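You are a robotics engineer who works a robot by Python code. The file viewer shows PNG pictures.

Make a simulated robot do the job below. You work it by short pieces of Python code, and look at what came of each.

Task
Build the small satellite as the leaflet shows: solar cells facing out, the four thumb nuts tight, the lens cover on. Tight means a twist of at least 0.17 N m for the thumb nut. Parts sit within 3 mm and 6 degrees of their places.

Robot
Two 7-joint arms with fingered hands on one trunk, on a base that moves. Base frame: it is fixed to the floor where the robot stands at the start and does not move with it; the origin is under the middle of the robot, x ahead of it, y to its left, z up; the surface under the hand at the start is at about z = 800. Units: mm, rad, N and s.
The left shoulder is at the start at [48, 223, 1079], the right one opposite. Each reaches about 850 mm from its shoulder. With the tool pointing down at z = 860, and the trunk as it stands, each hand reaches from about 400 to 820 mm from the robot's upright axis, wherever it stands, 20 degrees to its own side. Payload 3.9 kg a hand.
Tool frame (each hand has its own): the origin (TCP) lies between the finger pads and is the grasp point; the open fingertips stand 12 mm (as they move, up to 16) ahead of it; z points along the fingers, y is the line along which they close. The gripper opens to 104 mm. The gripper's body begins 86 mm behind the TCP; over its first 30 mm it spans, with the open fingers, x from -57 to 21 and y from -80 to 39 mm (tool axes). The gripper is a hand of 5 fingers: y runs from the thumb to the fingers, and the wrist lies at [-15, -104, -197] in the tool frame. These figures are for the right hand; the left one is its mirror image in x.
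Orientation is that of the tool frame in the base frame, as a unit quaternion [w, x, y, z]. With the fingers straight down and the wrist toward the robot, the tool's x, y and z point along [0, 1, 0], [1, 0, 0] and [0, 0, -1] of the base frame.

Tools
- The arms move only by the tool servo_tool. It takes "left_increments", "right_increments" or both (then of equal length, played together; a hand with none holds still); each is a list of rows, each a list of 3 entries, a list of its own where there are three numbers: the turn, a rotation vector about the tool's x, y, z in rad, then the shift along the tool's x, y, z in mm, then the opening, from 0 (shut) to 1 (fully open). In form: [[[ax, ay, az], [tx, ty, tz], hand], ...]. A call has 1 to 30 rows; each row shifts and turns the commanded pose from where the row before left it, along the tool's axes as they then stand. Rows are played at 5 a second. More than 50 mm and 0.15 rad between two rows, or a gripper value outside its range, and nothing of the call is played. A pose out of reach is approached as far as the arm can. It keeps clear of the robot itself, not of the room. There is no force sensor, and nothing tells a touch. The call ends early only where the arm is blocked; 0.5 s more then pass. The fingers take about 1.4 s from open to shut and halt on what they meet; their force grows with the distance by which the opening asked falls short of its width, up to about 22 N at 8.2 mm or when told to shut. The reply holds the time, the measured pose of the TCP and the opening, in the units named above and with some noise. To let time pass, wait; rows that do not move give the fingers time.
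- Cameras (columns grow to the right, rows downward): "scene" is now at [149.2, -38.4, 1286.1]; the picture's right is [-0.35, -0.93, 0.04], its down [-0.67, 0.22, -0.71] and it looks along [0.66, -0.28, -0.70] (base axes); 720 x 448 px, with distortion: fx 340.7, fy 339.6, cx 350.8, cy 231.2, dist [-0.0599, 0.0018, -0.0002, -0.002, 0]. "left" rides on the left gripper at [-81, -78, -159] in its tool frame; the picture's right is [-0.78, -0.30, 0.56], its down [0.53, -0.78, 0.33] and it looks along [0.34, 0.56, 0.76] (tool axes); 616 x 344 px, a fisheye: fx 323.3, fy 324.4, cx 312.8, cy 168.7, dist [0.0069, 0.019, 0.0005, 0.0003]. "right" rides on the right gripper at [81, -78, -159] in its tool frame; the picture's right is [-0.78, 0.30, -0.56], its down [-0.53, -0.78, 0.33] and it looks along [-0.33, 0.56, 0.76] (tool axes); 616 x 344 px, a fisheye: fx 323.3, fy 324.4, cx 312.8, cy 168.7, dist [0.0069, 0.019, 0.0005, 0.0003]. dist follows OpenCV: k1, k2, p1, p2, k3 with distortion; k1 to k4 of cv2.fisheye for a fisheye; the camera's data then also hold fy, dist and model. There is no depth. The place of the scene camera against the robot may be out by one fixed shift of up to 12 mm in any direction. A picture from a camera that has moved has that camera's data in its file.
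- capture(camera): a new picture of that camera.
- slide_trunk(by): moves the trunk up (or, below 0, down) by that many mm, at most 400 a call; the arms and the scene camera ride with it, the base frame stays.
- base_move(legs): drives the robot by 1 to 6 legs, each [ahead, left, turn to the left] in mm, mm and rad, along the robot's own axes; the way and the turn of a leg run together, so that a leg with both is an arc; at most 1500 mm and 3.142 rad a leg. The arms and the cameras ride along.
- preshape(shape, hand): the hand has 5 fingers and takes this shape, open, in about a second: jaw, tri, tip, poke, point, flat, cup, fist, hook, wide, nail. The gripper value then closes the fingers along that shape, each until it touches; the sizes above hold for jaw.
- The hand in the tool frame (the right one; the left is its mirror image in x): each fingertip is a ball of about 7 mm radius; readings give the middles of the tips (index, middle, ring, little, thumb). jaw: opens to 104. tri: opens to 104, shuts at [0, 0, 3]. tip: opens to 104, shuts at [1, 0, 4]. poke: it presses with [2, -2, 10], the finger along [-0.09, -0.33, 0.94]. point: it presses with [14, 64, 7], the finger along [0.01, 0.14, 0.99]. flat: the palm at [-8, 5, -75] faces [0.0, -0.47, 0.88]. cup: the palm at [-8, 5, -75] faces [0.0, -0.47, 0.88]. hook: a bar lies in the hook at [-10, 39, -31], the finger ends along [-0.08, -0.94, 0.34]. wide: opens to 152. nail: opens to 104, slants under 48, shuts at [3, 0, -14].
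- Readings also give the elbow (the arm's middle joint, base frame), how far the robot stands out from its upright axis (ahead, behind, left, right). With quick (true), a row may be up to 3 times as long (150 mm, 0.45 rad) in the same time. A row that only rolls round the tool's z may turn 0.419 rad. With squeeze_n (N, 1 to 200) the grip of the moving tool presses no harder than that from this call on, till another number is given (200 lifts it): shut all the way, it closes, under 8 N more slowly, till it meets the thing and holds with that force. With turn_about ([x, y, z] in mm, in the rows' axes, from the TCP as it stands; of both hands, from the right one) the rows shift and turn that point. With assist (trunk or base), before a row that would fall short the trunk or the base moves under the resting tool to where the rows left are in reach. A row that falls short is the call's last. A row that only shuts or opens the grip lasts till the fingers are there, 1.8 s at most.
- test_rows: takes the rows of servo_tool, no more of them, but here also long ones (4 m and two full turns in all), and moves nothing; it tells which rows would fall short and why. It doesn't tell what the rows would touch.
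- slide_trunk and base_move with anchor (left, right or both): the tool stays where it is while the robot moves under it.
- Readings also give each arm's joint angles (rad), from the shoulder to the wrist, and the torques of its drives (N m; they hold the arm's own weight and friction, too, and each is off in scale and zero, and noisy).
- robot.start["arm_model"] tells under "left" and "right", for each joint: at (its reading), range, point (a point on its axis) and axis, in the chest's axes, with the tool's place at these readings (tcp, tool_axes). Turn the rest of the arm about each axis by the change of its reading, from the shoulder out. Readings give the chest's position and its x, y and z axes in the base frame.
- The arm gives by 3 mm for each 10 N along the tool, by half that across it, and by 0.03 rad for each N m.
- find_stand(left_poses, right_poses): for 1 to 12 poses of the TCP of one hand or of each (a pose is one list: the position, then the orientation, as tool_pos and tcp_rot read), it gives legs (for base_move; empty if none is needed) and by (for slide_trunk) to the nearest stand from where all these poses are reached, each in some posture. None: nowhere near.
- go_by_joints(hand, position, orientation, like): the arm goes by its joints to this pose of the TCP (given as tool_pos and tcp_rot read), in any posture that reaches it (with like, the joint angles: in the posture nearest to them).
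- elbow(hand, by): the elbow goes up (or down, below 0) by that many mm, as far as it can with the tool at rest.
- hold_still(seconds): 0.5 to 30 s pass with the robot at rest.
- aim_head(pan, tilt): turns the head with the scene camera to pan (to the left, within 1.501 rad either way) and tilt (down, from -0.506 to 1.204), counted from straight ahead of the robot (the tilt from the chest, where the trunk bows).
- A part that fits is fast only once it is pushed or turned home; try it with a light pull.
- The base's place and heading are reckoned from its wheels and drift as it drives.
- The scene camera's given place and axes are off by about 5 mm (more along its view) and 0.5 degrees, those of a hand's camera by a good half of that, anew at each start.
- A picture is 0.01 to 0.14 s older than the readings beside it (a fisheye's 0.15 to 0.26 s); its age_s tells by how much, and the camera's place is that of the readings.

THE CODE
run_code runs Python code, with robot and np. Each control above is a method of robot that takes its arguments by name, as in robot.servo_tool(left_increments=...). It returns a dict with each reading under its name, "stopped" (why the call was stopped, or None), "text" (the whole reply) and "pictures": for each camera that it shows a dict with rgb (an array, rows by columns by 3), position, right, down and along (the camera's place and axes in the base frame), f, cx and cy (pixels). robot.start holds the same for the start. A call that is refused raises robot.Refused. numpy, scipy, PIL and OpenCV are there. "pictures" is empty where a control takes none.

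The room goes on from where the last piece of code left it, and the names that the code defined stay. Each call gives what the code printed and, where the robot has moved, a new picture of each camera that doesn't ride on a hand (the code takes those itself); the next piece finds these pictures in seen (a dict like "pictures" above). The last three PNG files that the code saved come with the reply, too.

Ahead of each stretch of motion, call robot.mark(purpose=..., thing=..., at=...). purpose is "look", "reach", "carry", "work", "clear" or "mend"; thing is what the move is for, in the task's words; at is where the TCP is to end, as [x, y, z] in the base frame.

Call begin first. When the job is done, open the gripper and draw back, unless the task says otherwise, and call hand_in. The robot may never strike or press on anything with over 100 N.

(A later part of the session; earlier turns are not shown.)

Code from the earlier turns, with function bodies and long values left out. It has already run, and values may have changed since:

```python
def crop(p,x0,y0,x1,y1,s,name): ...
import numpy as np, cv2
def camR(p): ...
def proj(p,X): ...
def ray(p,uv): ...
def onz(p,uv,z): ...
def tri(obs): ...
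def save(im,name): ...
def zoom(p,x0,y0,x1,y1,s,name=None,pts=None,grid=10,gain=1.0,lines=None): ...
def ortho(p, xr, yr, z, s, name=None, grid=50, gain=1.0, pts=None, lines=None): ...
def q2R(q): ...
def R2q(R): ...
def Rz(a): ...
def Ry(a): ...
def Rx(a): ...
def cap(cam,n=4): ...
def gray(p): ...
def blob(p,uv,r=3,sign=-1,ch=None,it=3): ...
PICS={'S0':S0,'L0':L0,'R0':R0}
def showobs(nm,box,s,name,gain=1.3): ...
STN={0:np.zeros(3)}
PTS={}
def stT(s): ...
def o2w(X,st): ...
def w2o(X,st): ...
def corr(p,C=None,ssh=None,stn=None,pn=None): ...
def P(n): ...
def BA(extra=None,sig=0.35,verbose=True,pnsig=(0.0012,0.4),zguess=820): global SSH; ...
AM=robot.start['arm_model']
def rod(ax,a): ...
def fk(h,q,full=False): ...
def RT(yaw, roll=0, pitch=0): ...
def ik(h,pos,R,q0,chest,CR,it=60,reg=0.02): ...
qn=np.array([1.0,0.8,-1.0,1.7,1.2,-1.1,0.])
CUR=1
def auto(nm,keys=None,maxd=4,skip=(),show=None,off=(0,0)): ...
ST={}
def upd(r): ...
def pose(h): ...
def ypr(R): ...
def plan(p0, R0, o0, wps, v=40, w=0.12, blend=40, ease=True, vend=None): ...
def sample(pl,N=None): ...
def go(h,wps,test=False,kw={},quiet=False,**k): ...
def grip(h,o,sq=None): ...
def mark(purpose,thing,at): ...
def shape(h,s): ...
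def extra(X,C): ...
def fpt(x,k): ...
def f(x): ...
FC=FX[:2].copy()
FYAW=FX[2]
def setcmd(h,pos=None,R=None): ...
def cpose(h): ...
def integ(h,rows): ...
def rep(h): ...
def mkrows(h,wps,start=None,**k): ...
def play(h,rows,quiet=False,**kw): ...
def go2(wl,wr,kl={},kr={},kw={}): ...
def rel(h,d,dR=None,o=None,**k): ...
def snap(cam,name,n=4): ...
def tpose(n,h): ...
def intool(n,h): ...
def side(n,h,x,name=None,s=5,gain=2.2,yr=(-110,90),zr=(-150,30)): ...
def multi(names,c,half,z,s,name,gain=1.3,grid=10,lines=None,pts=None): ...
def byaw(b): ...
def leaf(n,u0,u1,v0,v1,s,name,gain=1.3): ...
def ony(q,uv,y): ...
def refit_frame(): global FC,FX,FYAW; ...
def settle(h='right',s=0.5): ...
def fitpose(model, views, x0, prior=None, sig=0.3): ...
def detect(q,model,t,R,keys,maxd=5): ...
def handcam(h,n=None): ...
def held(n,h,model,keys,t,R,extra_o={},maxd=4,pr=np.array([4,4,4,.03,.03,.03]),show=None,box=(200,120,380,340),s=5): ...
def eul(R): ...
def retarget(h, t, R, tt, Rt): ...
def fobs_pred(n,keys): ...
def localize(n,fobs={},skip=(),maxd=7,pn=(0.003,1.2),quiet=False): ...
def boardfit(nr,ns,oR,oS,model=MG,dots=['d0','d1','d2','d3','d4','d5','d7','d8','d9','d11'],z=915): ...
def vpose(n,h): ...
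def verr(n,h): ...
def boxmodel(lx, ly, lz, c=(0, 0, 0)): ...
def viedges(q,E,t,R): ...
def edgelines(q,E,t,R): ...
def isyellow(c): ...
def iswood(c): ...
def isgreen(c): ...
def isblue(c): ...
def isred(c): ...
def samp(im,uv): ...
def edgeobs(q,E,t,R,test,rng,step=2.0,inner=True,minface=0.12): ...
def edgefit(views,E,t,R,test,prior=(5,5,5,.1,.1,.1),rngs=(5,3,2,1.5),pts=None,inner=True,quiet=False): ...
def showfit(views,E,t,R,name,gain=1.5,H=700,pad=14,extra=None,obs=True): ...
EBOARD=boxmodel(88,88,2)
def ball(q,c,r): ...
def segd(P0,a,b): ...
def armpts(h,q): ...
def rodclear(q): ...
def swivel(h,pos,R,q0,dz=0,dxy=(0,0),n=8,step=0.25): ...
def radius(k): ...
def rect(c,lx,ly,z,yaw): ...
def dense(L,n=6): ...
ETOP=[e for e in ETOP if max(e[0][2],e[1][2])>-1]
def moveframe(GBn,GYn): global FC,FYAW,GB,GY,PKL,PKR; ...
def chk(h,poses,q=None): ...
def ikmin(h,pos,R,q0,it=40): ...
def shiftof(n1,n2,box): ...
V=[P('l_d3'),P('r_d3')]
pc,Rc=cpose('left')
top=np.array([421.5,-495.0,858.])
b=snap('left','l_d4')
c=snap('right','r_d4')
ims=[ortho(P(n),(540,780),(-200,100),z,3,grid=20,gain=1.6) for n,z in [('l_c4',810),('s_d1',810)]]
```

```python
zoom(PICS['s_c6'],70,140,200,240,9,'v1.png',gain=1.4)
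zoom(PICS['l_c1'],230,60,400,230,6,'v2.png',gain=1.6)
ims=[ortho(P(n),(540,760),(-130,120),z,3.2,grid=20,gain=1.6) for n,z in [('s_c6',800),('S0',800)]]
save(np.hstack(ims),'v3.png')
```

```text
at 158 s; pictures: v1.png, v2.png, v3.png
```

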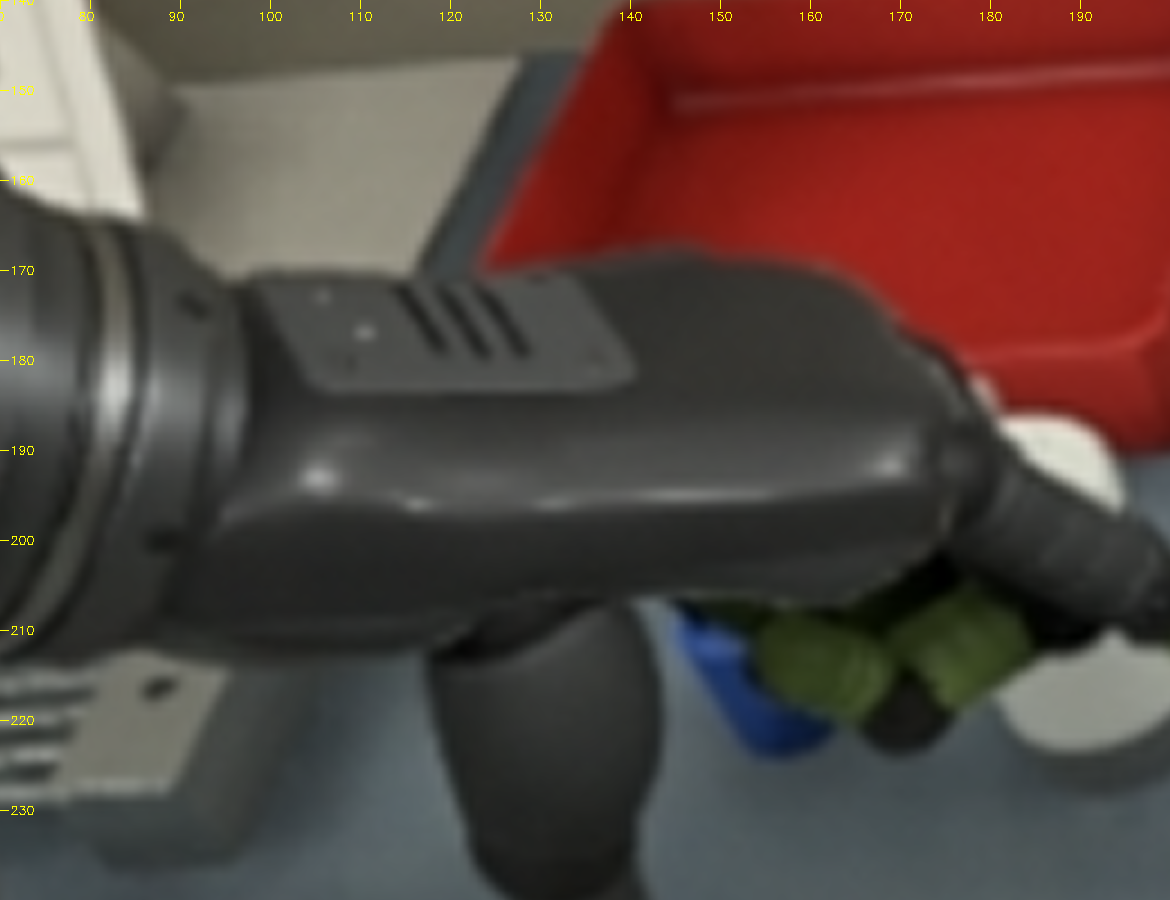

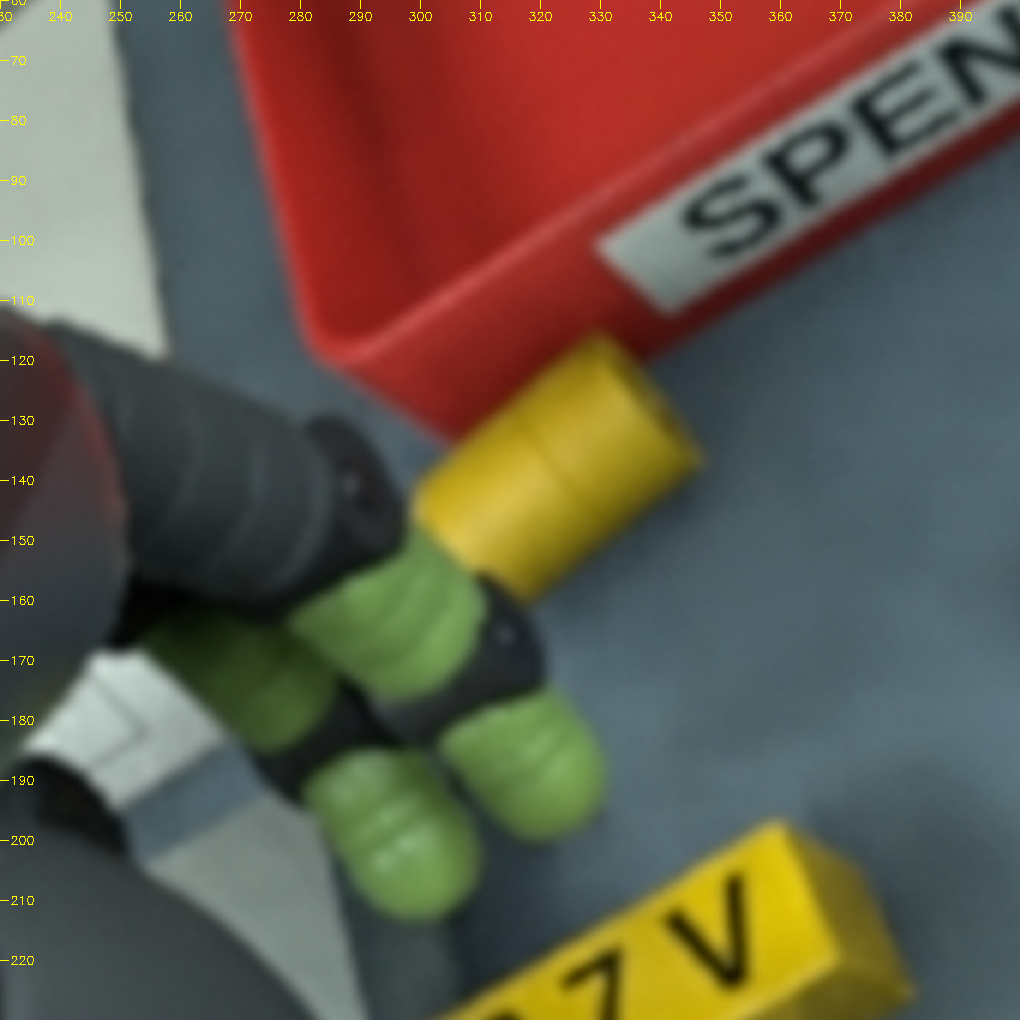

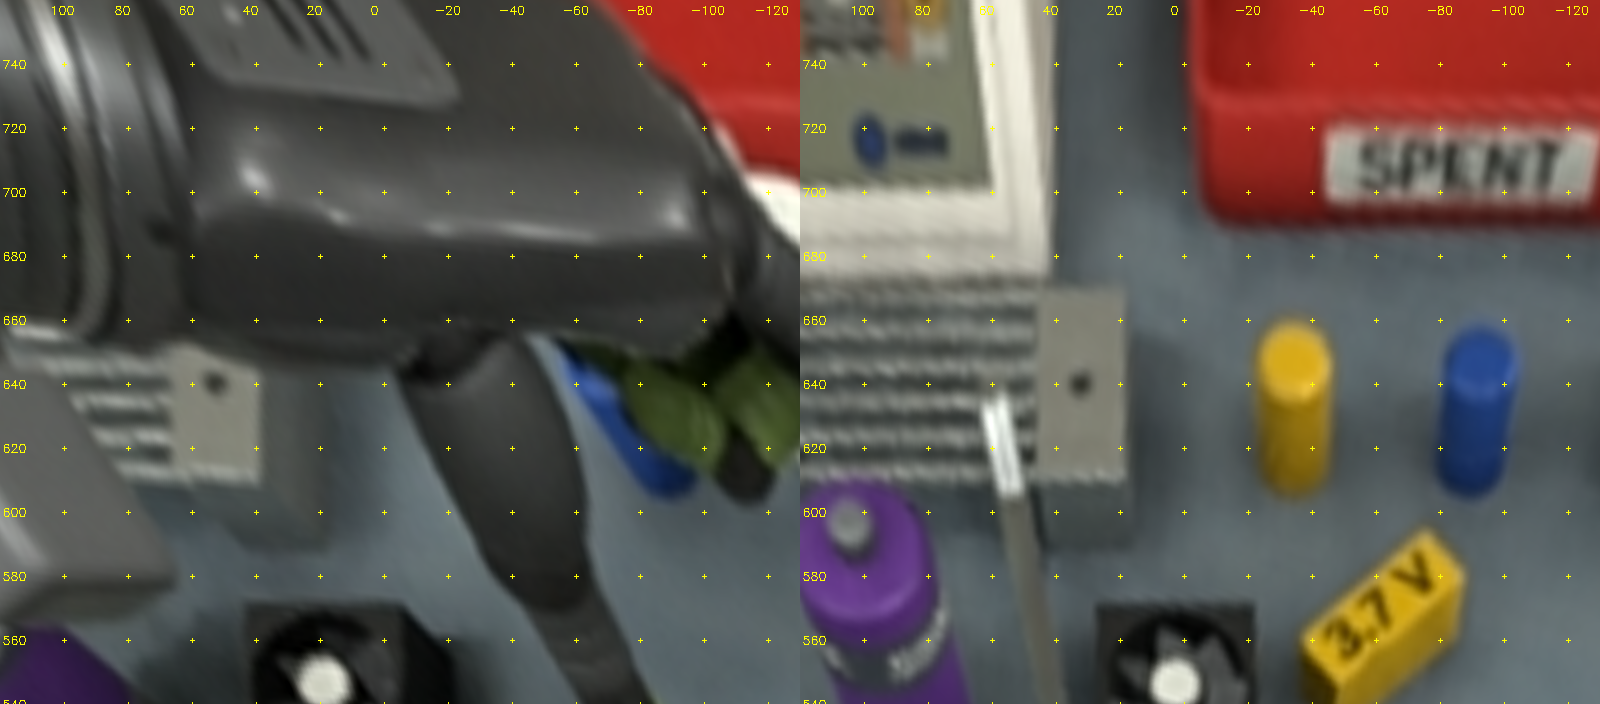

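```python
lib15=r'''
MCP=np.array([[11,27,-80],[-11,29,-78],[-32,27,-80],[-49,21,-86.]])
def fingerpts(m,t,L=(45,25,20)):
    d=t-m; D=np.linalg.norm(d); u=d/D
    n=np.cross(u,[1.,0,0]); n/=np.linalg.norm(n)      # outward (back of the finger)
    best=None
    for a in np.linspace(0,1.9,96):
        an=np.array([0,a,a+min(a*0.8,1.5)]); P_=np.cumsum(np.stack([np.array(L)*np.cos(an),-np.array(L)*np.sin(an)],1),0)
        e=abs(np.hypot(*P_[-1])-D)
        if best is None or e<best[0]: best=(e,P_)
    P_=best[1]; ph=np.arctan2(P_[-1,1],P_[-1,0]); c,s_=np.cos(-ph),np.sin(-ph); P_=P_@np.array([[c,s_],[-s_,c]])*D/np.hypot(*P_[-1])
    return [m]+[m+u*p[0]+n*p[1] for p in P_]
def handsph(h,tips,parts=False):
    tips=np.array(tips,float).copy(); sx=np.array([-1,1,1.]) if h=='left' else np.ones(3); tips*=sx; S=[]; N=[]
    def caps(a,b,ra,rb,nm,st=5):
        a=np.array(a,float); b=np.array(b,float); n=max(2,int(np.linalg.norm(b-a)/st)+1)
        for s_ in np.linspace(0,1,n): S.append(np.r_[a+s_*(b-a),ra+s_*(rb-ra)]); N.append(nm)
    for i,nm in enumerate(['index','middle','ring','little']):
        p=fingerpts(MCP[i],tips[i]); caps(p[0],p[1],10.5,9.5,nm); caps(p[1],p[2],9,8.3,nm); caps(p[2],p[3],8,7,nm+'tip')
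    t=tips[4]; b=np.array([2,-42,-100.]); u=(b-t)/np.linalg.norm(b-t); o=np.array([0,-1,0.]); 
    ip=t+u*22+o*4; mc=t+u*54+o*7
    caps(t,ip,7,9.5,'thumbtip'); caps(ip,mc,9.5,12,'thumb'); caps(mc,b,13,19,'thumb')
    for x in (8,-10,-27,-43): caps([x,20,-90],[-15+(x+17)*0.7,-58,-146],14,16,'palm',10)
    caps([-15,-65,-152],[-15,-104,-197],28,46,'wrist',12)
    S.append(np.array([86,-88,-172,28.])); N.append('cam'); caps([86,-88,-172],[10,-104,-197],7,7,'cam',15)
    S=np.array(S); S[:,:3]*=sx
    return (S,np.array(N))
def showhand(n,h,name=None,box=None,s=4,gain=1.6,pose_=None,tips=None):
    q=P(n); st=PICS[n]['state']; t,R=pose_ or tpose(n,h); S,N=handsph(h,tips or st[h+'_fingertips']); X=S[:,:3]@R.T+t
    L=[]
    for x,r_ in zip(X[::2],S[::2,3]):
        v=x-q['position']; v/=np.linalg.norm(v); a=np.cross(v,[0,0,1.]); a/=np.linalg.norm(a); b=np.cross(v,a); an=np.linspace(0,6.283,20)
        L.append(proj(q,x+r_*(np.cos(an)[:,None]*a+np.sin(an)[:,None]*b)))
    A=np.concatenate(L); lo=np.maximum(A.min(0)-10,0); hi=np.minimum(A.max(0)+10,q['rgb'].shape[1::-1])
    if box: lo,hi=box[:2],box[2:]
    c0=zoom(q,lo[0],lo[1],hi[0],hi[1],s,gain=gain); c1=zoom(q,lo[0],lo[1],hi[0],hi[1],s,gain=gain,lines=L)
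    c=(0.6*c0+0.4*c1).astype(np.uint8)
    if name: save(c,name)
    return c
'''
exec(lib15); open('lib.py','a').write(lib15)
showhand('s_c7','left','v1.png',s=6)
showhand('s_d1','right','v2.png',s=5)
showhand('r_d1','left','v3.png',s=5,box=(220,0,400,160))
```

```text
at 158 s; pictures: v1.png, v2.png, v3.png
```

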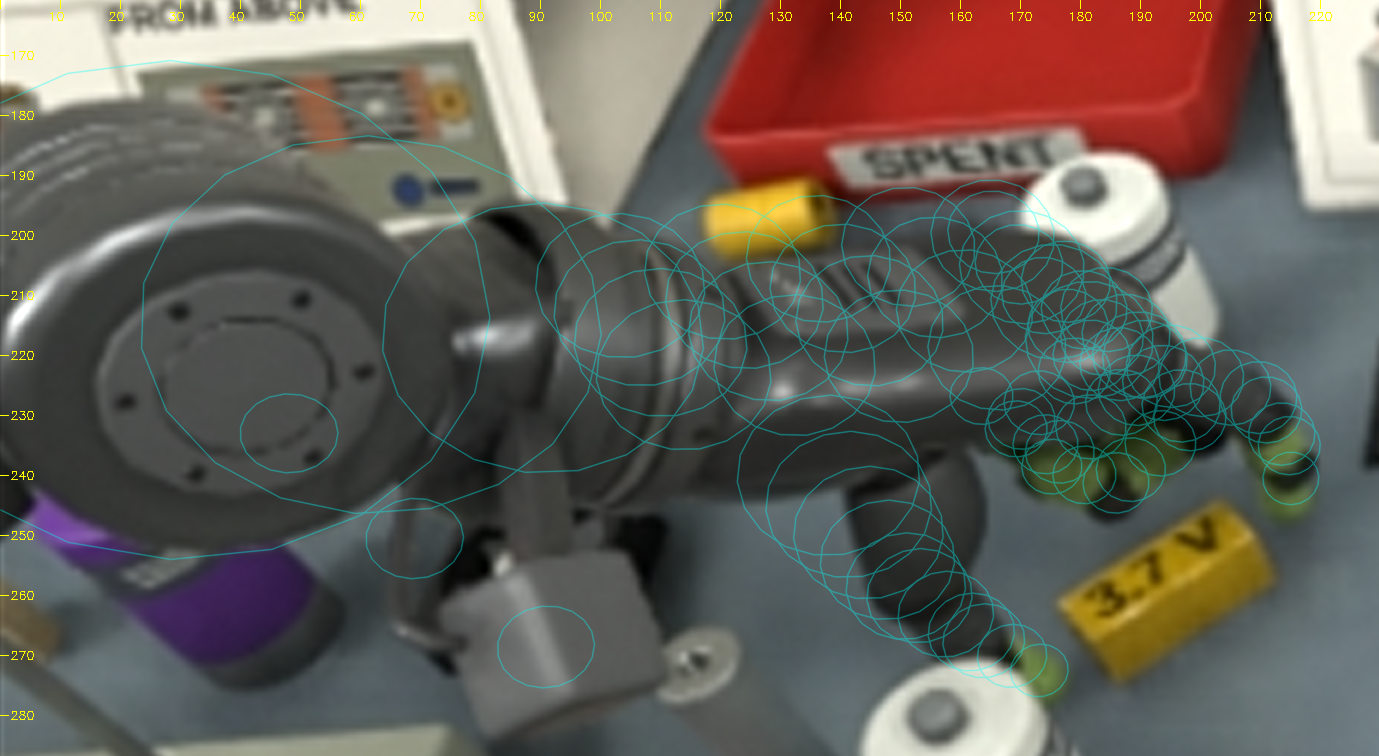

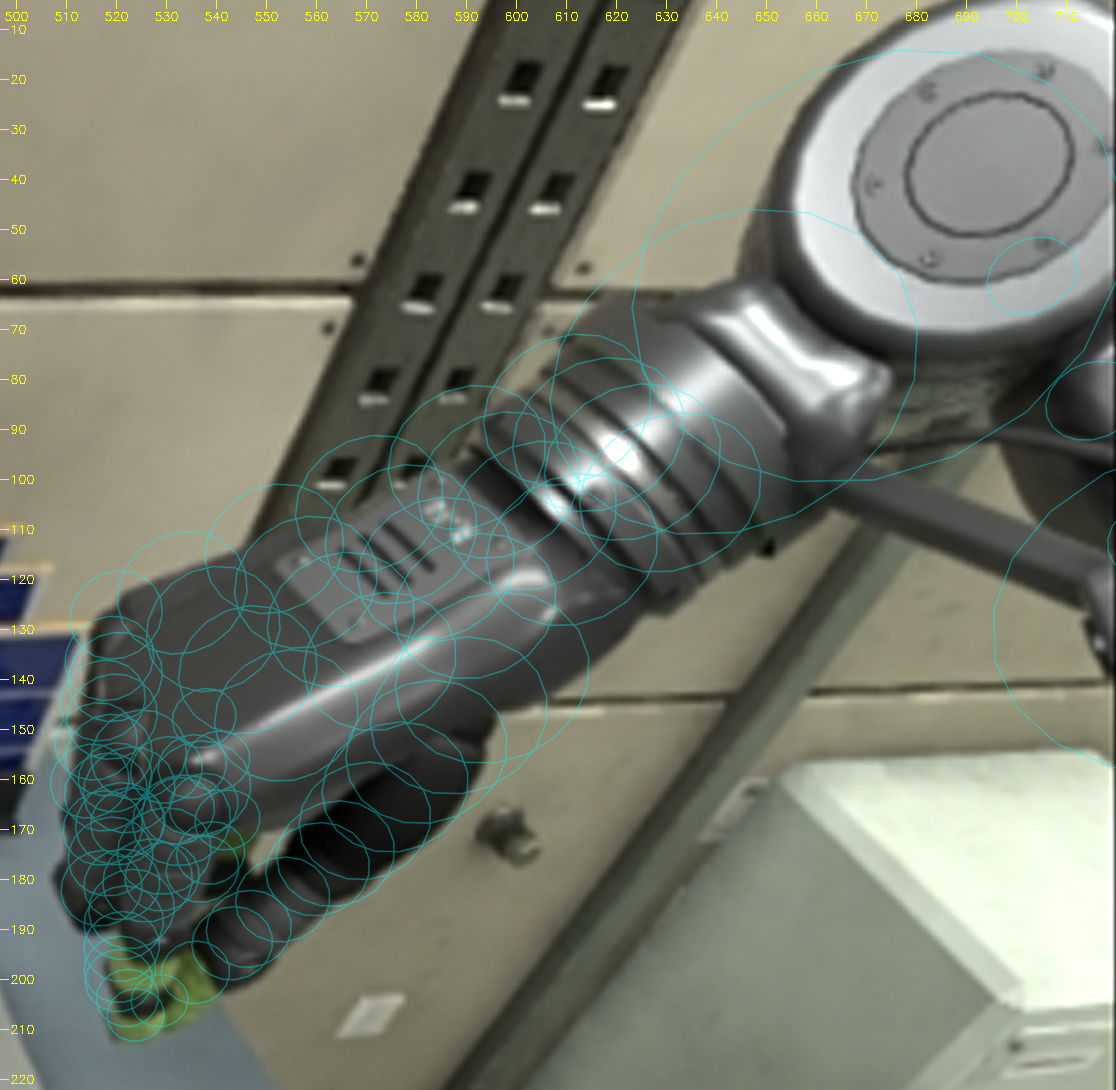

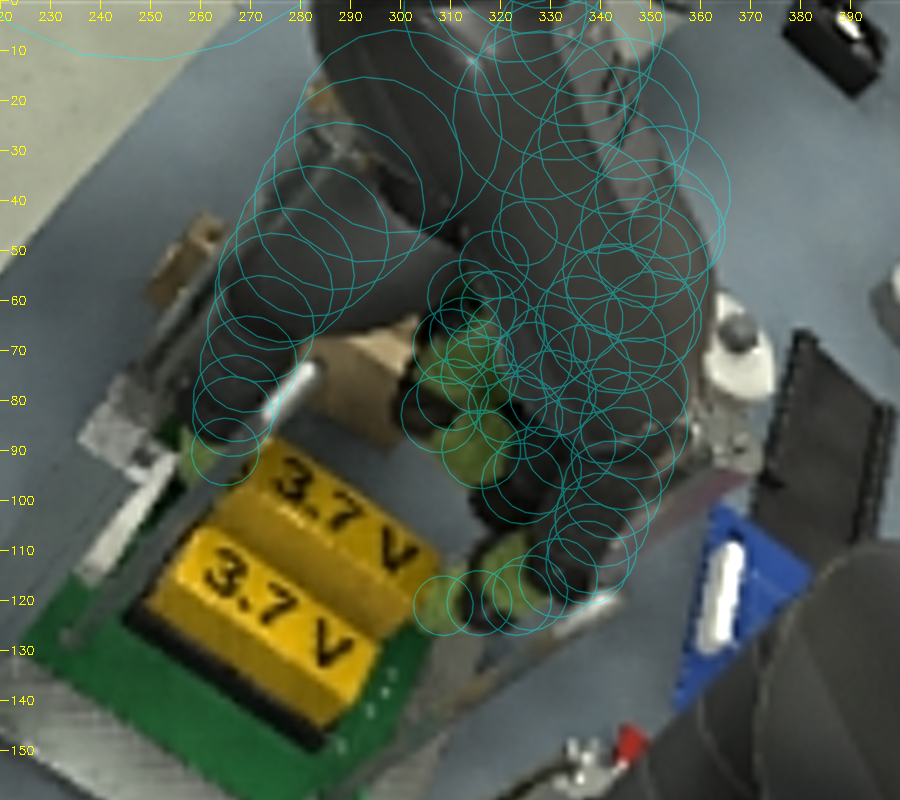

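```python
lib15=lib15.replace("b=np.array([2,-42,-100.])","b=np.array([0,-28,-98.])").replace("ip=t+u*22+o*4; mc=t+u*54+o*7","ip=t+u*22+o*5; mc=t+u*52+o*9").replace("caps([x,20,-90],[-15+(x+17)*0.7,-58,-146],14,16,'palm',10)","caps([x,20,-87],[-15+(x+17)*0.7,-58,-139],12,16,'palm',10)")
exec(lib15)
lib16=r'''
OB_={}
def cyl(n,x,y,r,top,bot=790): OB_[n]=('c',x,y,r,bot,top)
def box_(n,x0,x1,y0,y1,top,bot=790,yaw=0): OB_[n]=('b',(x0+x1)/2,(y0+y1)/2,(x1-x0)/2,(y1-y0)/2,bot,top,yaw)
def sdf(o,X):
    if o[0]=='c':
        d=np.stack([np.hypot(X[:,0]-o[1],X[:,1]-o[2])-o[3],np.abs(X[:,2]-(o[4]+o[5])/2)-(o[5]-o[4])/2],1)
    elif o[0]=='b':
        Y=(X-[o[1],o[2],(o[5]+o[6])/2])@Rz(o[7]); d=np.abs(Y)-[o[3],o[4],(o[6]-o[5])/2]
    else:
        Y=(X-o[1])@o[2]; d=np.abs(Y)-o[3]
    return np.linalg.norm(np.maximum(d,0),axis=1)+np.minimum(d.max(1),0)
def clear(h,pos,R,tips,skip=(),q=None,lim=12,extra=None,ret=False):
    S,N=tips if isinstance(tips,tuple) else handsph(h,tips)
    if extra is not None: S=np.vstack([S,extra]); N=np.r_[N,['held']*len(extra)]
    X=S[:,:3]@R.T+pos; r=S[:,3]
    if q is not None:
        A=armpts(h,q)[0]; F=np.concatenate([np.linspace(A[3],A[5],16),np.linspace(A[2],A[3],8)]); X=np.vstack([X,F]); r=np.r_[r,np.linspace(48,38,16),[50]*8]; N=np.r_[N,['arm']*24]
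    out=[]
    for k,o in OB_.items():
        if k in skip: continue
        d=sdf(o,X)-r; i=d.argmin()
        if d[i]<lim: out.append((round(float(d[i]),1),k,str(N[i])))
    return sorted(out)
def tipsfor(h,sh,w,closed=False):
    a=w/2+7
    if sh=='tip': T=[[0.5,a,4],[-9,-3,-50],[-25,-6.5,-58],[-36,-8,-64],[0,-a,2.7]]
    elif sh=='tri': T=[[8.6,a,4],[-9,a,4],[-25,-6.5,-56],[-36,-8,-63],[0,-a,2.7]]
    elif sh=='jaw': T=[[6,a,4],[-11,a,4],[-27,a+1,0],[-42,a+1,-13-w/17],[0,-a,2.7]]
    T=np.array(T,float)
    if h=='left': T[:,0]*=-1
    return handsph(h,T)
'''
exec(lib16); open('lib.py','a').write(lib15+lib16)
box_('table',320,900,-821,900,800,700)
box_('tray',689,830,-175,-5,834); box_('grille',588,646,14,300,824)
cyl('bluecap',616,-89,11.5,831); box_('fan2',506,556,-24,26,819); box_('fan1',462,512,-316,-266,819)
for i,(x,y) in enumerate([(597,-158),(425,-160),(482,-368),(520,90)]): cyl('bottle%d'%i,x,y,21,886); cyl('bottletop%d'%i,x,y,7,895)
cyl('tube1',446,-103.5,10,878); cyl('tube2',495.7,-417.5,10,878)
cyl('rod1',430,19.5,4,1000); cyl('rod2',432,203,4,1000); box_('scrub',350,480,-15,260,835)
box_('strip',545,620,-700,-225,808)
def leafobs(n,y0,y1,x0):
    a=np.arctan2(145,266); OB_[n]=('o',np.array([x0+72+5,(y0+y1)/2,933.]),Ry(np.degrees(a)),np.array([5,(y1-y0)/2,152.]))
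leafobs('leaflet',-614,-195,655); leafobs('leaflet2',42,460,672)
for i in range(1,7):
    a,b=PTS['sp%da'%i],PTS['sp%db'%i]; c=(a+b)/2; box_('sp%d'%i,c[0]-41,c[0]+41,c[1]-7,c[1]+7,828,yaw=np.degrees(np.arctan2(*(a-b)[1::-1])))
def frameobs():
    for sx in(-1,1):
        for sy in(-1,1):
            c=np.r_[FC[:2],0]+Rz(FYAW)@[34*sx,34*sy,0]; nm=('F' if sx>0 else 'N')+('L' if sy>0 else 'R'); cyl('rod'+nm,c[0],c[1],2.3,921.7)
            c=np.r_[FC[:2],0]+Rz(FYAW)@[52.6*sx,52.6*sy,0]; box_('post'+nm,c[0]-7,c[0]+7,c[1]-7,c[1]+7,901.3,yaw=FYAW)
frameobs()
# cap position
V=[P('l_c4'),P('l_c1'),P('s_c7'),P('s_c9')]
def cylmodel(r,L,n=24):
    an=np.linspace(0,2*np.pi,n+1); return [np.stack([np.full(n+1,s*L/2),r*np.cos(an),r*np.sin(an)],1) for s in(-1,1)]
def showcyl(V,c,R,r,L,name,H=500):
    ims=[]
    for q in V:
        Ls=[proj(q,m@R.T+c) for m in cylmodel(r,L)]; A=np.concatenate(Ls); lo=A.min(0)-8; hi=A.max(0)+8; s_=min(H/(hi[1]-lo[1]),H/(hi[0]-lo[0]))
        im=zoom(q,*lo,*hi,s_,gain=1.6,lines=Ls); ims.append(np.pad(im,((0,H+2-im.shape[0]),(0,4),(0,0))))
    save(np.hstack(ims),name)
localize('s_c7')
showcyl(V,np.array([676,-16,811.]),Rz(96),11,30,'v1.png',H=450)
```

```text
s_c7 loc 23 med 0.09 [ 0.17 -0.17  0.35 -0.03 -0.26 -0.03] []
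at 158 s; pictures: v1.png
```

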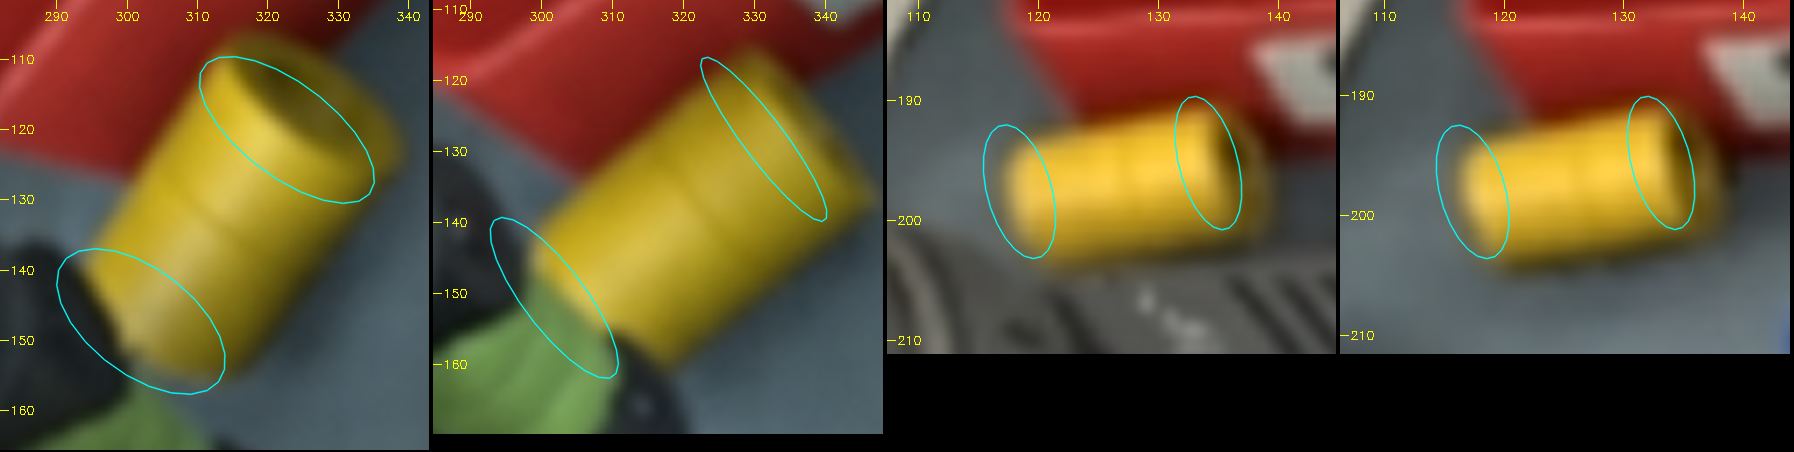

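```python
qL=np.array(ST['left_joint angles'])
def reach(h,poses,q=None,tips=None,lim=12,skip=(),extra=None,n=1):
    q=np.array(ST[h+'_joint angles']) if q is None else q; rg=np.array(AM[h]['range'])
    for pos,R in poses:
        q,e,el=ikmin(h,pos,R,q,it=60)
        print(np.round(pos),np.round(ypr(R)),'err %.1f marg %.2f'%(e,np.minimum(q-rg[:,0],rg[:,1]-q).min()),'el',np.round(el),clear(h,np.array(pos,float),R,tips,q=q,lim=lim,skip=skip,extra=extra) if tips is not None else '')
    return q
T42=tipsfor('left','tip',44); T22=tipsfor('left','tip',22); T34=tipsfor('left','tip',36)
q=reach('left',[((480,-350,950),RT(-20)),((600,-130,930),RT(-60)),((676,-20,860),RT(-84,10)),((676,-20,814.5),RT(-84,0)),((676,-20,814.5),RT(-84,10)),((676,-20,814.5),RT(-84,20))],tips=T42)
res=[]
for x in range(480,561,10):
    for y in range(-250,-60,10):
        for ps in (-30,-15,0,15):
            c=clear('left',np.array([x,y,813.5]),RT(ps,-38),T34,skip=('table',),lim=40)
            c1=clear('left',np.array([x,y,814.5]),RT(ps-90,10),T42,skip=('table',),lim=40)
            res.append((min(c[0][0] if c else 40,c1[0][0] if c1 else 40),x,y,ps,c[:1],c1[:1]))
res.sort(reverse=True)
for r_ in res[:12]: print(r_)
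for rl in (-30,-35,-38,-42): print(rl,clear('left',np.array([500,-220,813.5]),RT(0,rl),T34,lim=20))
for ps in (-30,-20,-10,0):
    for rl in (35,40,45): print(ps,rl,clear('left',np.array([612,-35,818.]),RT(ps,rl),T34,lim=15))
```

```text
[ 480 -350  950] [-20.   0.   0.] err 0.0 marg 0.51 el [ 329.   -1. 1147.] []
[ 600 -130  930] [-60.   0.   0.] err 0.0 marg 0.82 el [ 280.   75. 1087.] []
[676 -20 860] [-84.  10.   0.] err 8.5 marg 0.11 el [ 353.  -33. 1065.] []
[676. -20. 814.] [-84.   0.   0.] err 32.0 marg 0.11 el [ 353.  -37. 1045.] [(-2.0, 'rod1', 'arm'), (3.2, 'tray', 'index'), (3.5, 'table', 'indextip')]
[676. -20. 814.] [-84.  10.   0.] err 10.4 marg 0.11 el [ 351.  -33. 1042.] [(-8.1, 'rod1', 'arm'), (2.8, 'tray', 'indextip'), (3.5, 'table', 'indextip')]
[676. -20. 814.] [-84.  20.  -0.] err 0.0 marg 0.55 el [ 315.   30. 1028.] [(-11.6, 'rod1', 'arm'), (2.1, 'tray', 'indextip'), (3.6, 'table', 'indextip')]
(14.9, 530, -100, -30, [(18.5, 'fan2', 'littletip')], [(14.9, 'rod1', 'cam')])
(14.7, 490, -210, -30, [(14.7, 'bottle0', 'little')], [(17.7, 'fan1', 'index')])
(14.4, 540, -100, -30, [(14.4, 'bluecap', 'middle')], [(14.9, 'bottle0', 'little')])
(14.1, 500, -200, -15, [(14.1, 'rod1', 'wrist')], [(22.5, 'fan1', 'index')])
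(13.7, 490, -200, -30, [(13.7, 'rod1', 'wrist')], [(25.9, 'bottle1', 'palm')])
(13.0, 540, -90, -30, [(13.0, 'fan2', 'littletip')], [(20.8, 'bottle0', 'little')])
(13.0, 530, -110, -30, [(18.8, 'bottle0', 'index')], [(13.0, 'rod1', 'cam')])
(13.0, 510, -180, 0, [(13.0, 'tube1', 'thumb')], [(31.4, 'strip', 'indextip')])
(12.8, 510, -200, -15, [(12.8, 'strip', 'indextip')], [(22.5, 'fan1', 'index')])
(12.6, 500, -210, -15, [(12.6, 'strip', 'indextip')], [(13.0, 'fan1', 'index')])
(11.3, 530, -90, -30, [(11.3, 'fan2', 'littletip')], [(18.8, 'rod1', 'cam')])
(10.7, 520, -200, 0, [(10.7, 'tube1', 'palm')], [(17.9, 'strip', 'indextip')])
-30 [(3.3, 'table', 'indextip'), (9.7, 'bottle1', 'thumb'), (11.2, 'strip', 'indextip'), (17.2, 'tube1', 'palm')]
-35 [(3.5, 'table', 'indextip'), (6.7, 'tube1', 'palm'), (7.6, 'bottle1', 'thumb'), (11.3, 'strip', 'indextip')]
-38 [(0.6, 'tube1', 'palm'), (3.7, 'table', 'indextip'), (6.9, 'bottle1', 'thumb'), (11.3, 'strip', 'indextip')]
-42 [(-7.3, 'tube1', 'palm'), (3.9, 'table', 'indextip'), (6.7, 'bottle1', 'thumb'), (11.4, 'strip', 'indextip')]
-30 35 [(-0.8, 'bottle1', 'cam'), (3.2, 'bottletop1', 'cam'), (7.3, 'bluecap', 'index'), (7.4, 'table', 'indextip'), (11.9, 'tube1', 'cam')]
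-30 40 [(-17.1, 'bottle1', 'cam'), (-7.2, 'bottletop1', 'cam'), (4.6, 'bluecap', 'index'), (6.5, 'tube1', 'cam'), (7.6, 'table', 'indextip')]
-30 45 [(-26.5, 'bottle1', 'cam'), (-12.5, 'bottletop1', 'cam'), (1.5, 'bluecap', 'index'), (7.5, 'tube1', 'cam'), (7.8, 'table', 'indextip')]
-20 35 [(6.8, 'bottle1', 'cam'), (7.4, 'table', 'indextip'), (13.4, 'bluecap', 'index'), (14.2, 'bottletop1', 'cam')]
-20 40 [(-2.3, 'bottle1', 'cam'), (7.6, 'table', 'indextip'), (10.1, 'bluecap', 'index'), (10.2, 'bottletop1', 'cam')]
-20 45 [(-4.0, 'bottle1', 'cam'), (6.9, 'bluecap', 'index'), (7.8, 'table', 'indextip'), (10.0, 'bottletop1', 'cam')]
-10 35 [(7.4, 'table', 'indextip')]
-10 40 [(7.6, 'table', 'indextip')]
-10 45 [(7.8, 'table', 'indextip'), (12.8, 'bluecap', 'index'), (12.9, 'bottle0', 'palm')]
0 35 [(7.4, 'table', 'indextip')]
0 40 [(7.6, 'table', 'indextip')]
0 45 [(6.1, 'bottle0', 'palm'), (7.8, 'table', 'indextip')]
at 158 s; pictures: none, as the robot has not moved
```

```python
import copy
def iksw(h,pos,R,q0,dz=0,dxy=(0,0),n=10,step=0.2):
    chest=np.array(ST['chest position'])+[dxy[0],dxy[1],dz]; CR=np.array(ST['chest axes']).T; rg=np.array(AM[h]['range'])
    old=ST['chest position']; ST['chest position']=chest.tolist(); out=[]
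    try:
        q,e,m,el=ik(h,w2o(np.array(pos,float),CUR),stT(STN[CUR])[0].T@R,q0,chest,CR)
        for sg in(1,-1):
            qq=q.copy(); npv=None
            for k in range(n):
                qq,e,el=ikmin(h,pos,R,qq,it=12); m=np.minimum(qq-rg[:,0],rg[:,1]-qq).min()
                if e>1: break
                if not(sg==-1 and k==0): out.append((qq.copy(),m,el,np.array(armpts(h,qq)[0])))
                p,Rt,J=fk(h,qq,True); Jm=np.array([np.concatenate([np.cross(a,p-o)/300,a]) for o,a in J]).T; nv=np.linalg.svd(Jm)[2][-1]
                nv=nv*sg*np.sign(nv[2]) if npv is None else nv*np.sign(nv@npv); npv=nv; qq=qq+nv*step
    finally: ST['chest position']=old
    return sorted(out,key=lambda o:o[2][2])
def armclear(A,keys=('rod1','rod2')):
    F=np.concatenate([np.linspace(A[3],A[5],20),np.linspace(A[5],A[6],4),np.linspace(A[2],A[3],8)]); r=np.r_[np.linspace(48,38,20),[42]*4,[50]*8]
    return round(float(min((sdf(OB_[k],F)-r).min() for k in keys)))
for dxy,dz in [((0,0),0),((0,0),100),((0,0),180),((0,150),100),((50,150),100),((0,300),100)]:
    for rl in (10,20):
        o=iksw('left',(676,-20,814.5),RT(-82,rl),qn['left'] if isinstance(qn,dict) else qL,dz,dxy)
        print(dxy,dz,rl,[(int(el[2]),round(m,1),armclear(A)) for q,m,el,A in o[::2] if m>0.1])
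for rl in (10,20,25): print(rl,clear('left',np.array([676,-20,814.5]),RT(-82,rl),T42,lim=20))
```

```text
(0, 0) 0 10 []
(0, 0) 0 20 [(960, np.float64(0.4), -39), (966, np.float64(0.5), -44), (978, np.float64(0.6), -32), (993, np.float64(0.6), -24), (1011, np.float64(0.6), -16), (1030, np.float64(0.6), -8), (1048, np.float64(0.5), 0), (1066, np.float64(0.2), 7)]
(0, 0) 100 10 []
(0, 0) 100 20 [(1074, np.float64(0.2), 4), (1077, np.float64(0.2), 6), (1081, np.float64(0.2), 8), (1085, np.float64(0.2), 10), (1089, np.float64(0.2), 13), (1093, np.float64(0.2), 15), (1096, np.float64(0.2), 17)]
(0, 0) 180 10 []
(0, 0) 180 20 []
(0, 150) 100 10 [(1048, np.float64(0.4), 19), (1059, np.float64(0.4), 29), (1072, np.float64(0.4), 38), (1086, np.float64(0.4), 47), (1099, np.float64(0.4), 53), (1112, np.float64(0.4), 59), (1123, np.float64(0.3), 62)]
(0, 150) 100 20 [(1018, np.float64(0.8), 35), (1041, np.float64(0.8), 46), (1066, np.float64(0.8), 47), (1091, np.float64(0.8), 54), (1114, np.float64(0.7), 65), (1135, np.float64(0.5), 75), (1153, np.float64(0.3), 78)]
(50, 150) 100 10 [(1012, np.float64(0.8), 32), (1039, np.float64(0.9), 25), (1068, np.float64(0.9), 32), (1096, np.float64(0.9), 46), (1123, np.float64(0.7), 65), (1148, np.float64(0.5), 83), (1169, np.float64(0.2), 101)]
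(50, 150) 100 20 [(1021, np.float64(1.0), 14), (1055, np.float64(1.1), 16), (1087, np.float64(1.0), 29), (1117, np.float64(0.8), 47), (1144, np.float64(0.5), 65), (1166, np.float64(0.3), 81), (1185, np.float64(0.2), 95)]
(0, 300) 100 10 [(1041, np.float64(0.5), 27), (1054, np.float64(0.5), 25), (1070, np.float64(0.5), 29), (1086, np.float64(0.5), 37), (1103, np.float64(0.5), 48), (1117, np.float64(0.5), 60), (1130, np.float64(0.3), 72)]
(0, 300) 100 20 [(1024, np.float64(0.6), -5), (1051, np.float64(0.7), 0), (1079, np.float64(0.7), 16), (1105, np.float64(0.7), 33), (1128, np.float64(0.5), 50), (1147, np.float64(0.3), 64), (1162, np.float64(0.2), 76)]
10 [(1.8, 'tray', 'indextip'), (3.5, 'table', 'indextip'), (14.5, 'grille', 'thumbtip')]
20 [(1.1, 'tray', 'indextip'), (3.6, 'table', 'indextip'), (11.2, 'grille', 'thumbtip')]
25 [(0.7, 'tray', 'indextip'), (3.7, 'table', 'indextip'), (9.6, 'grille', 'thumbtip')]
at 158 s; pictures: none, as the robot has not moved
```

```python
box_('batt',FC[0]-25,FC[0]+25,FC[1]+1-21,FC[1]+1+21,836); box_('fbase',FC[0]-60,FC[0]+60,FC[1]-60,FC[1]+60,804)
def spc(i):
    a,b=PTS['sp%da'%i],PTS['sp%db'%i]; return (a+b)/2,np.degrees(np.arctan2(*(a-b)[1::-1]))
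TJ=tipsfor('right','jaw',24); TJc=tipsfor('right','jaw',13)
for pit in (0,8,14,20):
    print('pitch',pit)
    for sh in (0,8):
        for i in (5,4,3):
            c,y=spc(i); R=RT(90+y,0,pit); p=np.r_[c[:2],820]+R[:,0]*sh+Rz(y)@[0,-1.5,0]
            print('  pick',i,sh,clear('right',p,R,TJ,skip=['table']+['sp%d'%k for k in range(i,6)],lim=8))
        for nm,sy in(('L',1),('R',-1)):
            R=RT(90+FYAW,0,pit); p=np.r_[FC[:2],851]+Rz(FYAW)@[0,34*sy,0]+R[:,0]*sh
            cs=[clear('right',p+[0,0,dz],R,T,lim=6) for dz in (0,20,40) for T in (TJ,TJc)]
            d={}
            for c_ in cs:
                for v,k,n in c_: d[k]=min(d.get(k,(99,'')),(v,n))
            print('  place',nm,sh,d)
```

```text
pitch 0
  pick 5 0 [(-4.7, 'sp4', 'ringtip'), (4.5, 'postNL', 'thumb'), (7.1, 'rodNL', 'thumb')]
  pick 4 0 [(-7.3, 'sp3', 'middletip'), (3.2, 'bottle2', 'little')]
  pick 3 0 [(-2.4, 'sp2', 'middle')]
  place L 0 {'postFL': (-4.7, 'littletip'), 'batt': (5.3, 'thumbtip')}
  place R 0 {'batt': (4.0, 'indextip')}
  pick 5 8 [(-3.9, 'sp4', 'ringtip'), (-3.5, 'postNL', 'thumb'), (4.7, 'rodNL', 'thumb')]
  pick 4 8 [(-7.7, 'sp3', 'middletip')]
  pick 3 8 [(-3.3, 'sp2', 'middle')]
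  place L 8 {'postFL': (3.2, 'littletip'), 'batt': (5.3, 'thumbtip'), 'rodFL': (5.2, 'littletip')}
  place R 8 {'batt': (4.0, 'indextip'), 'rodFR': (5.2, 'littletip')}
pitch 8
  pick 5 0 [(-7.5, 'sp4', 'ring'), (6.4, 'postNL', 'thumb')]
  pick 4 0 [(-10.4, 'sp3', 'middle'), (6.8, 'bottle2', 'littletip')]
  pick 3 0 [(-5.3, 'sp2', 'middle')]
  place L 0 {'postFL': (-4.1, 'littletip')}
  place R 0 {'batt': (1.4, 'indextip')}
  pick 5 8 [(-7.5, 'sp4', 'ring'), (-0.8, 'postNL', 'thumb')]
  pick 4 8 [(-10.4, 'sp3', 'middle')]
  pick 3 8 [(-5.8, 'sp2', 'middle')]
  place L 8 {'postFL': (3.7, 'littletip')}
  place R 8 {'batt': (1.4, 'indextip'), 'rodFL': (5.4, 'little')}
pitch 14
  pick 5 0 [(-11.3, 'sp4', 'ring')]
  pick 4 0 [(-12.9, 'sp3', 'middle'), (7.1, 'bottle2', 'littletip')]
  pick 3 0 [(-7.6, 'sp2', 'index')]
  place L 0 {'postFL': (-4.1, 'littletip')}
  place R 0 {'batt': (-0.5, 'indextip'), 'rodFL': (5.3, 'little')}
  pick 5 8 [(-11.1, 'sp4', 'ring'), (2.2, 'postNL', 'thumb')]
  pick 4 8 [(-13.2, 'sp3', 'middle')]
  pick 3 8 [(-8.3, 'sp2', 'middle')]
  place L 8 {'postFL': (3.9, 'littletip')}
  place R 8 {'batt': (-0.5, 'indextip'), 'rodFL': (1.5, 'little')}
pitch 20
  pick 5 0 [(-12.5, 'sp4', 'ring')]
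  pick 4 0 [(-14.9, 'sp3', 'ring'), (7.4, 'bottle2', 'littletip')]
  pick 3 0 [(-9.9, 'sp2', 'middle'), (6.6, 'fan1', 'littletip')]
  place L 0 {'postFL': (-4.1, 'littletip')}
  place R 0 {'batt': (-2.3, 'indextip'), 'rodFL': (2.6, 'ring')}
  pick 5 8 [(-11.4, 'sp4', 'ring'), (5.8, 'postNL', 'thumb')]
  pick 4 8 [(-15.2, 'sp3', 'ring')]
  pick 3 8 [(-9.9, 'sp2', 'middle')]
  place L 8 {'postFL': (3.9, 'littletip')}
  place R 8 {'batt': (-2.3, 'indextip'), 'rodFL': (-1.8, 'little')}
at 158 s; pictures: none, as the robot has not moved
```

```python
c,y=spc(1); R1=RT(90+y,0,8); p1=np.r_[c[:2],820]+R1[:,0]*8
print(clear('right',p1,R1,tipsfor('right','jaw',28),skip=['table','sp1'],lim=15))
reach('left',[((450,-440,960),RT(-15)),((520,-350,965),RT(-55,0,5)),((590,-260,965),RT(-98,0,15))],tips=tipsfor('left','tip',0),lim=30)
pc,Rc=cpose('left')
mark('clear','battery',(590,-260,965))
go('left',[(pc+[0,0,40],None,None,15),(pc+[0,0,112],None,None,30),((590,-260,965),RT(-98,0,15),None,40)],blend=18,w=0.14)
shape('right','jaw')
a=snap('scene','s_e0'); b=snap('left','l_e0'); c_=snap('right','r_e0')
for n in ['l_e0','s_e0','r_e0']: localize(n)
V3=[P('l_e0'),P('r_e0'),P('s_e0')]
tg_,Rg_=edgefit(V3,EBOARD,np.array([FC[0]-1,FC[1]+1,813.6]),Rz(FYAW),isgreen,prior=(4,4,.5,.005,.005,.05),rngs=(5,3,2,1.5))
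for sy in(1,-1): edgefit(V3,ETOP,tg_+Rg_@[0,12*sy,22.5],Rg_,isyellow,prior=(3,3,2,.03,.03,.03),rngs=(3,2,1.5))
showfit(V3,EBOARD,tg_,Rg_,'v1.png',pad=14,H=550,gain=1.8,obs=False)
zoom(b,0,0,616,344,2,'v2.png',grid=50,gain=1.5)
```

```text
[(-0.3, 'bottle1', 'little'), (13.7, 'bottletop1', 'little')]
[ 450 -440  960] [-15.   0.   0.] err 0.0 marg 0.55 el [ 361.  -94. 1155.] []
[ 520 -350  965] [-55.   0.   5.] err 0.0 marg 0.81 el [ 339.   -8. 1116.] []
[ 590 -260  965] [-98.   0.  15.] err 0.0 marg 0.39 el [ 360.  -59. 1113.] []
left t 163.0 pos [ 591.09 -257.83  965.8 ] ypr [-97.99   0.11  14.98] w 0.0 meas-cmd [1.09 2.17 0.8 ] [-0.03 -0.1   0.01] stopped None q [1.806, 0.384, -1.396, 0.997, 1.874, -1.611, -1.047]
jaw [[4.7, 55.7, 3.8], [-10.7, 53.5, 3.4], [-28.1, 50.7, 2.4], [-42.2, 46.1, -14.6], [-0.6, -54.3, 3.0]] 96.3
l_e0 loc 18 med 0.13 [ 2.04  3.72  1.68 -0.28 -1.98 -0.76] []
s_e0 loc 26 med 0.09 [-0.23 -0.31 -0.18 -0.04  0.11 -0.19] [('tube1', [-0.6, 0.5])]
r_e0 loc 15 med 0.40 [ 1.22  1.61 -1.7  -1.    2.4   0.12] [('rFL', [-1.3, -0.9]), ('sp5b', [-1.9, -0.7]), ('tube2', [0.7, 1.6])]
edgefit [ 416.43 -503.54  814.29] [0.69 0.15 0.13] n [12, 97, 97] med 0.16 sd [0.08 0.06 0.12 0.16 0.15 0.11]
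edgefit [ 416.26 -491.86  836.89] [ 0.18 -0.07 -1.13] n [63, 32] med 0.15 sd [0.14 0.11 0.14 0.41 0.39 0.3 ]
edgefit [ 416.47 -515.74  836.74] [ 0.2  -0.22 -1.06] n [42, 75] med 0.12 sd [0.11 0.06 0.13 0.59 0.38 0.22]
at 170 s; pictures: scene, v1.png, v2.png
```

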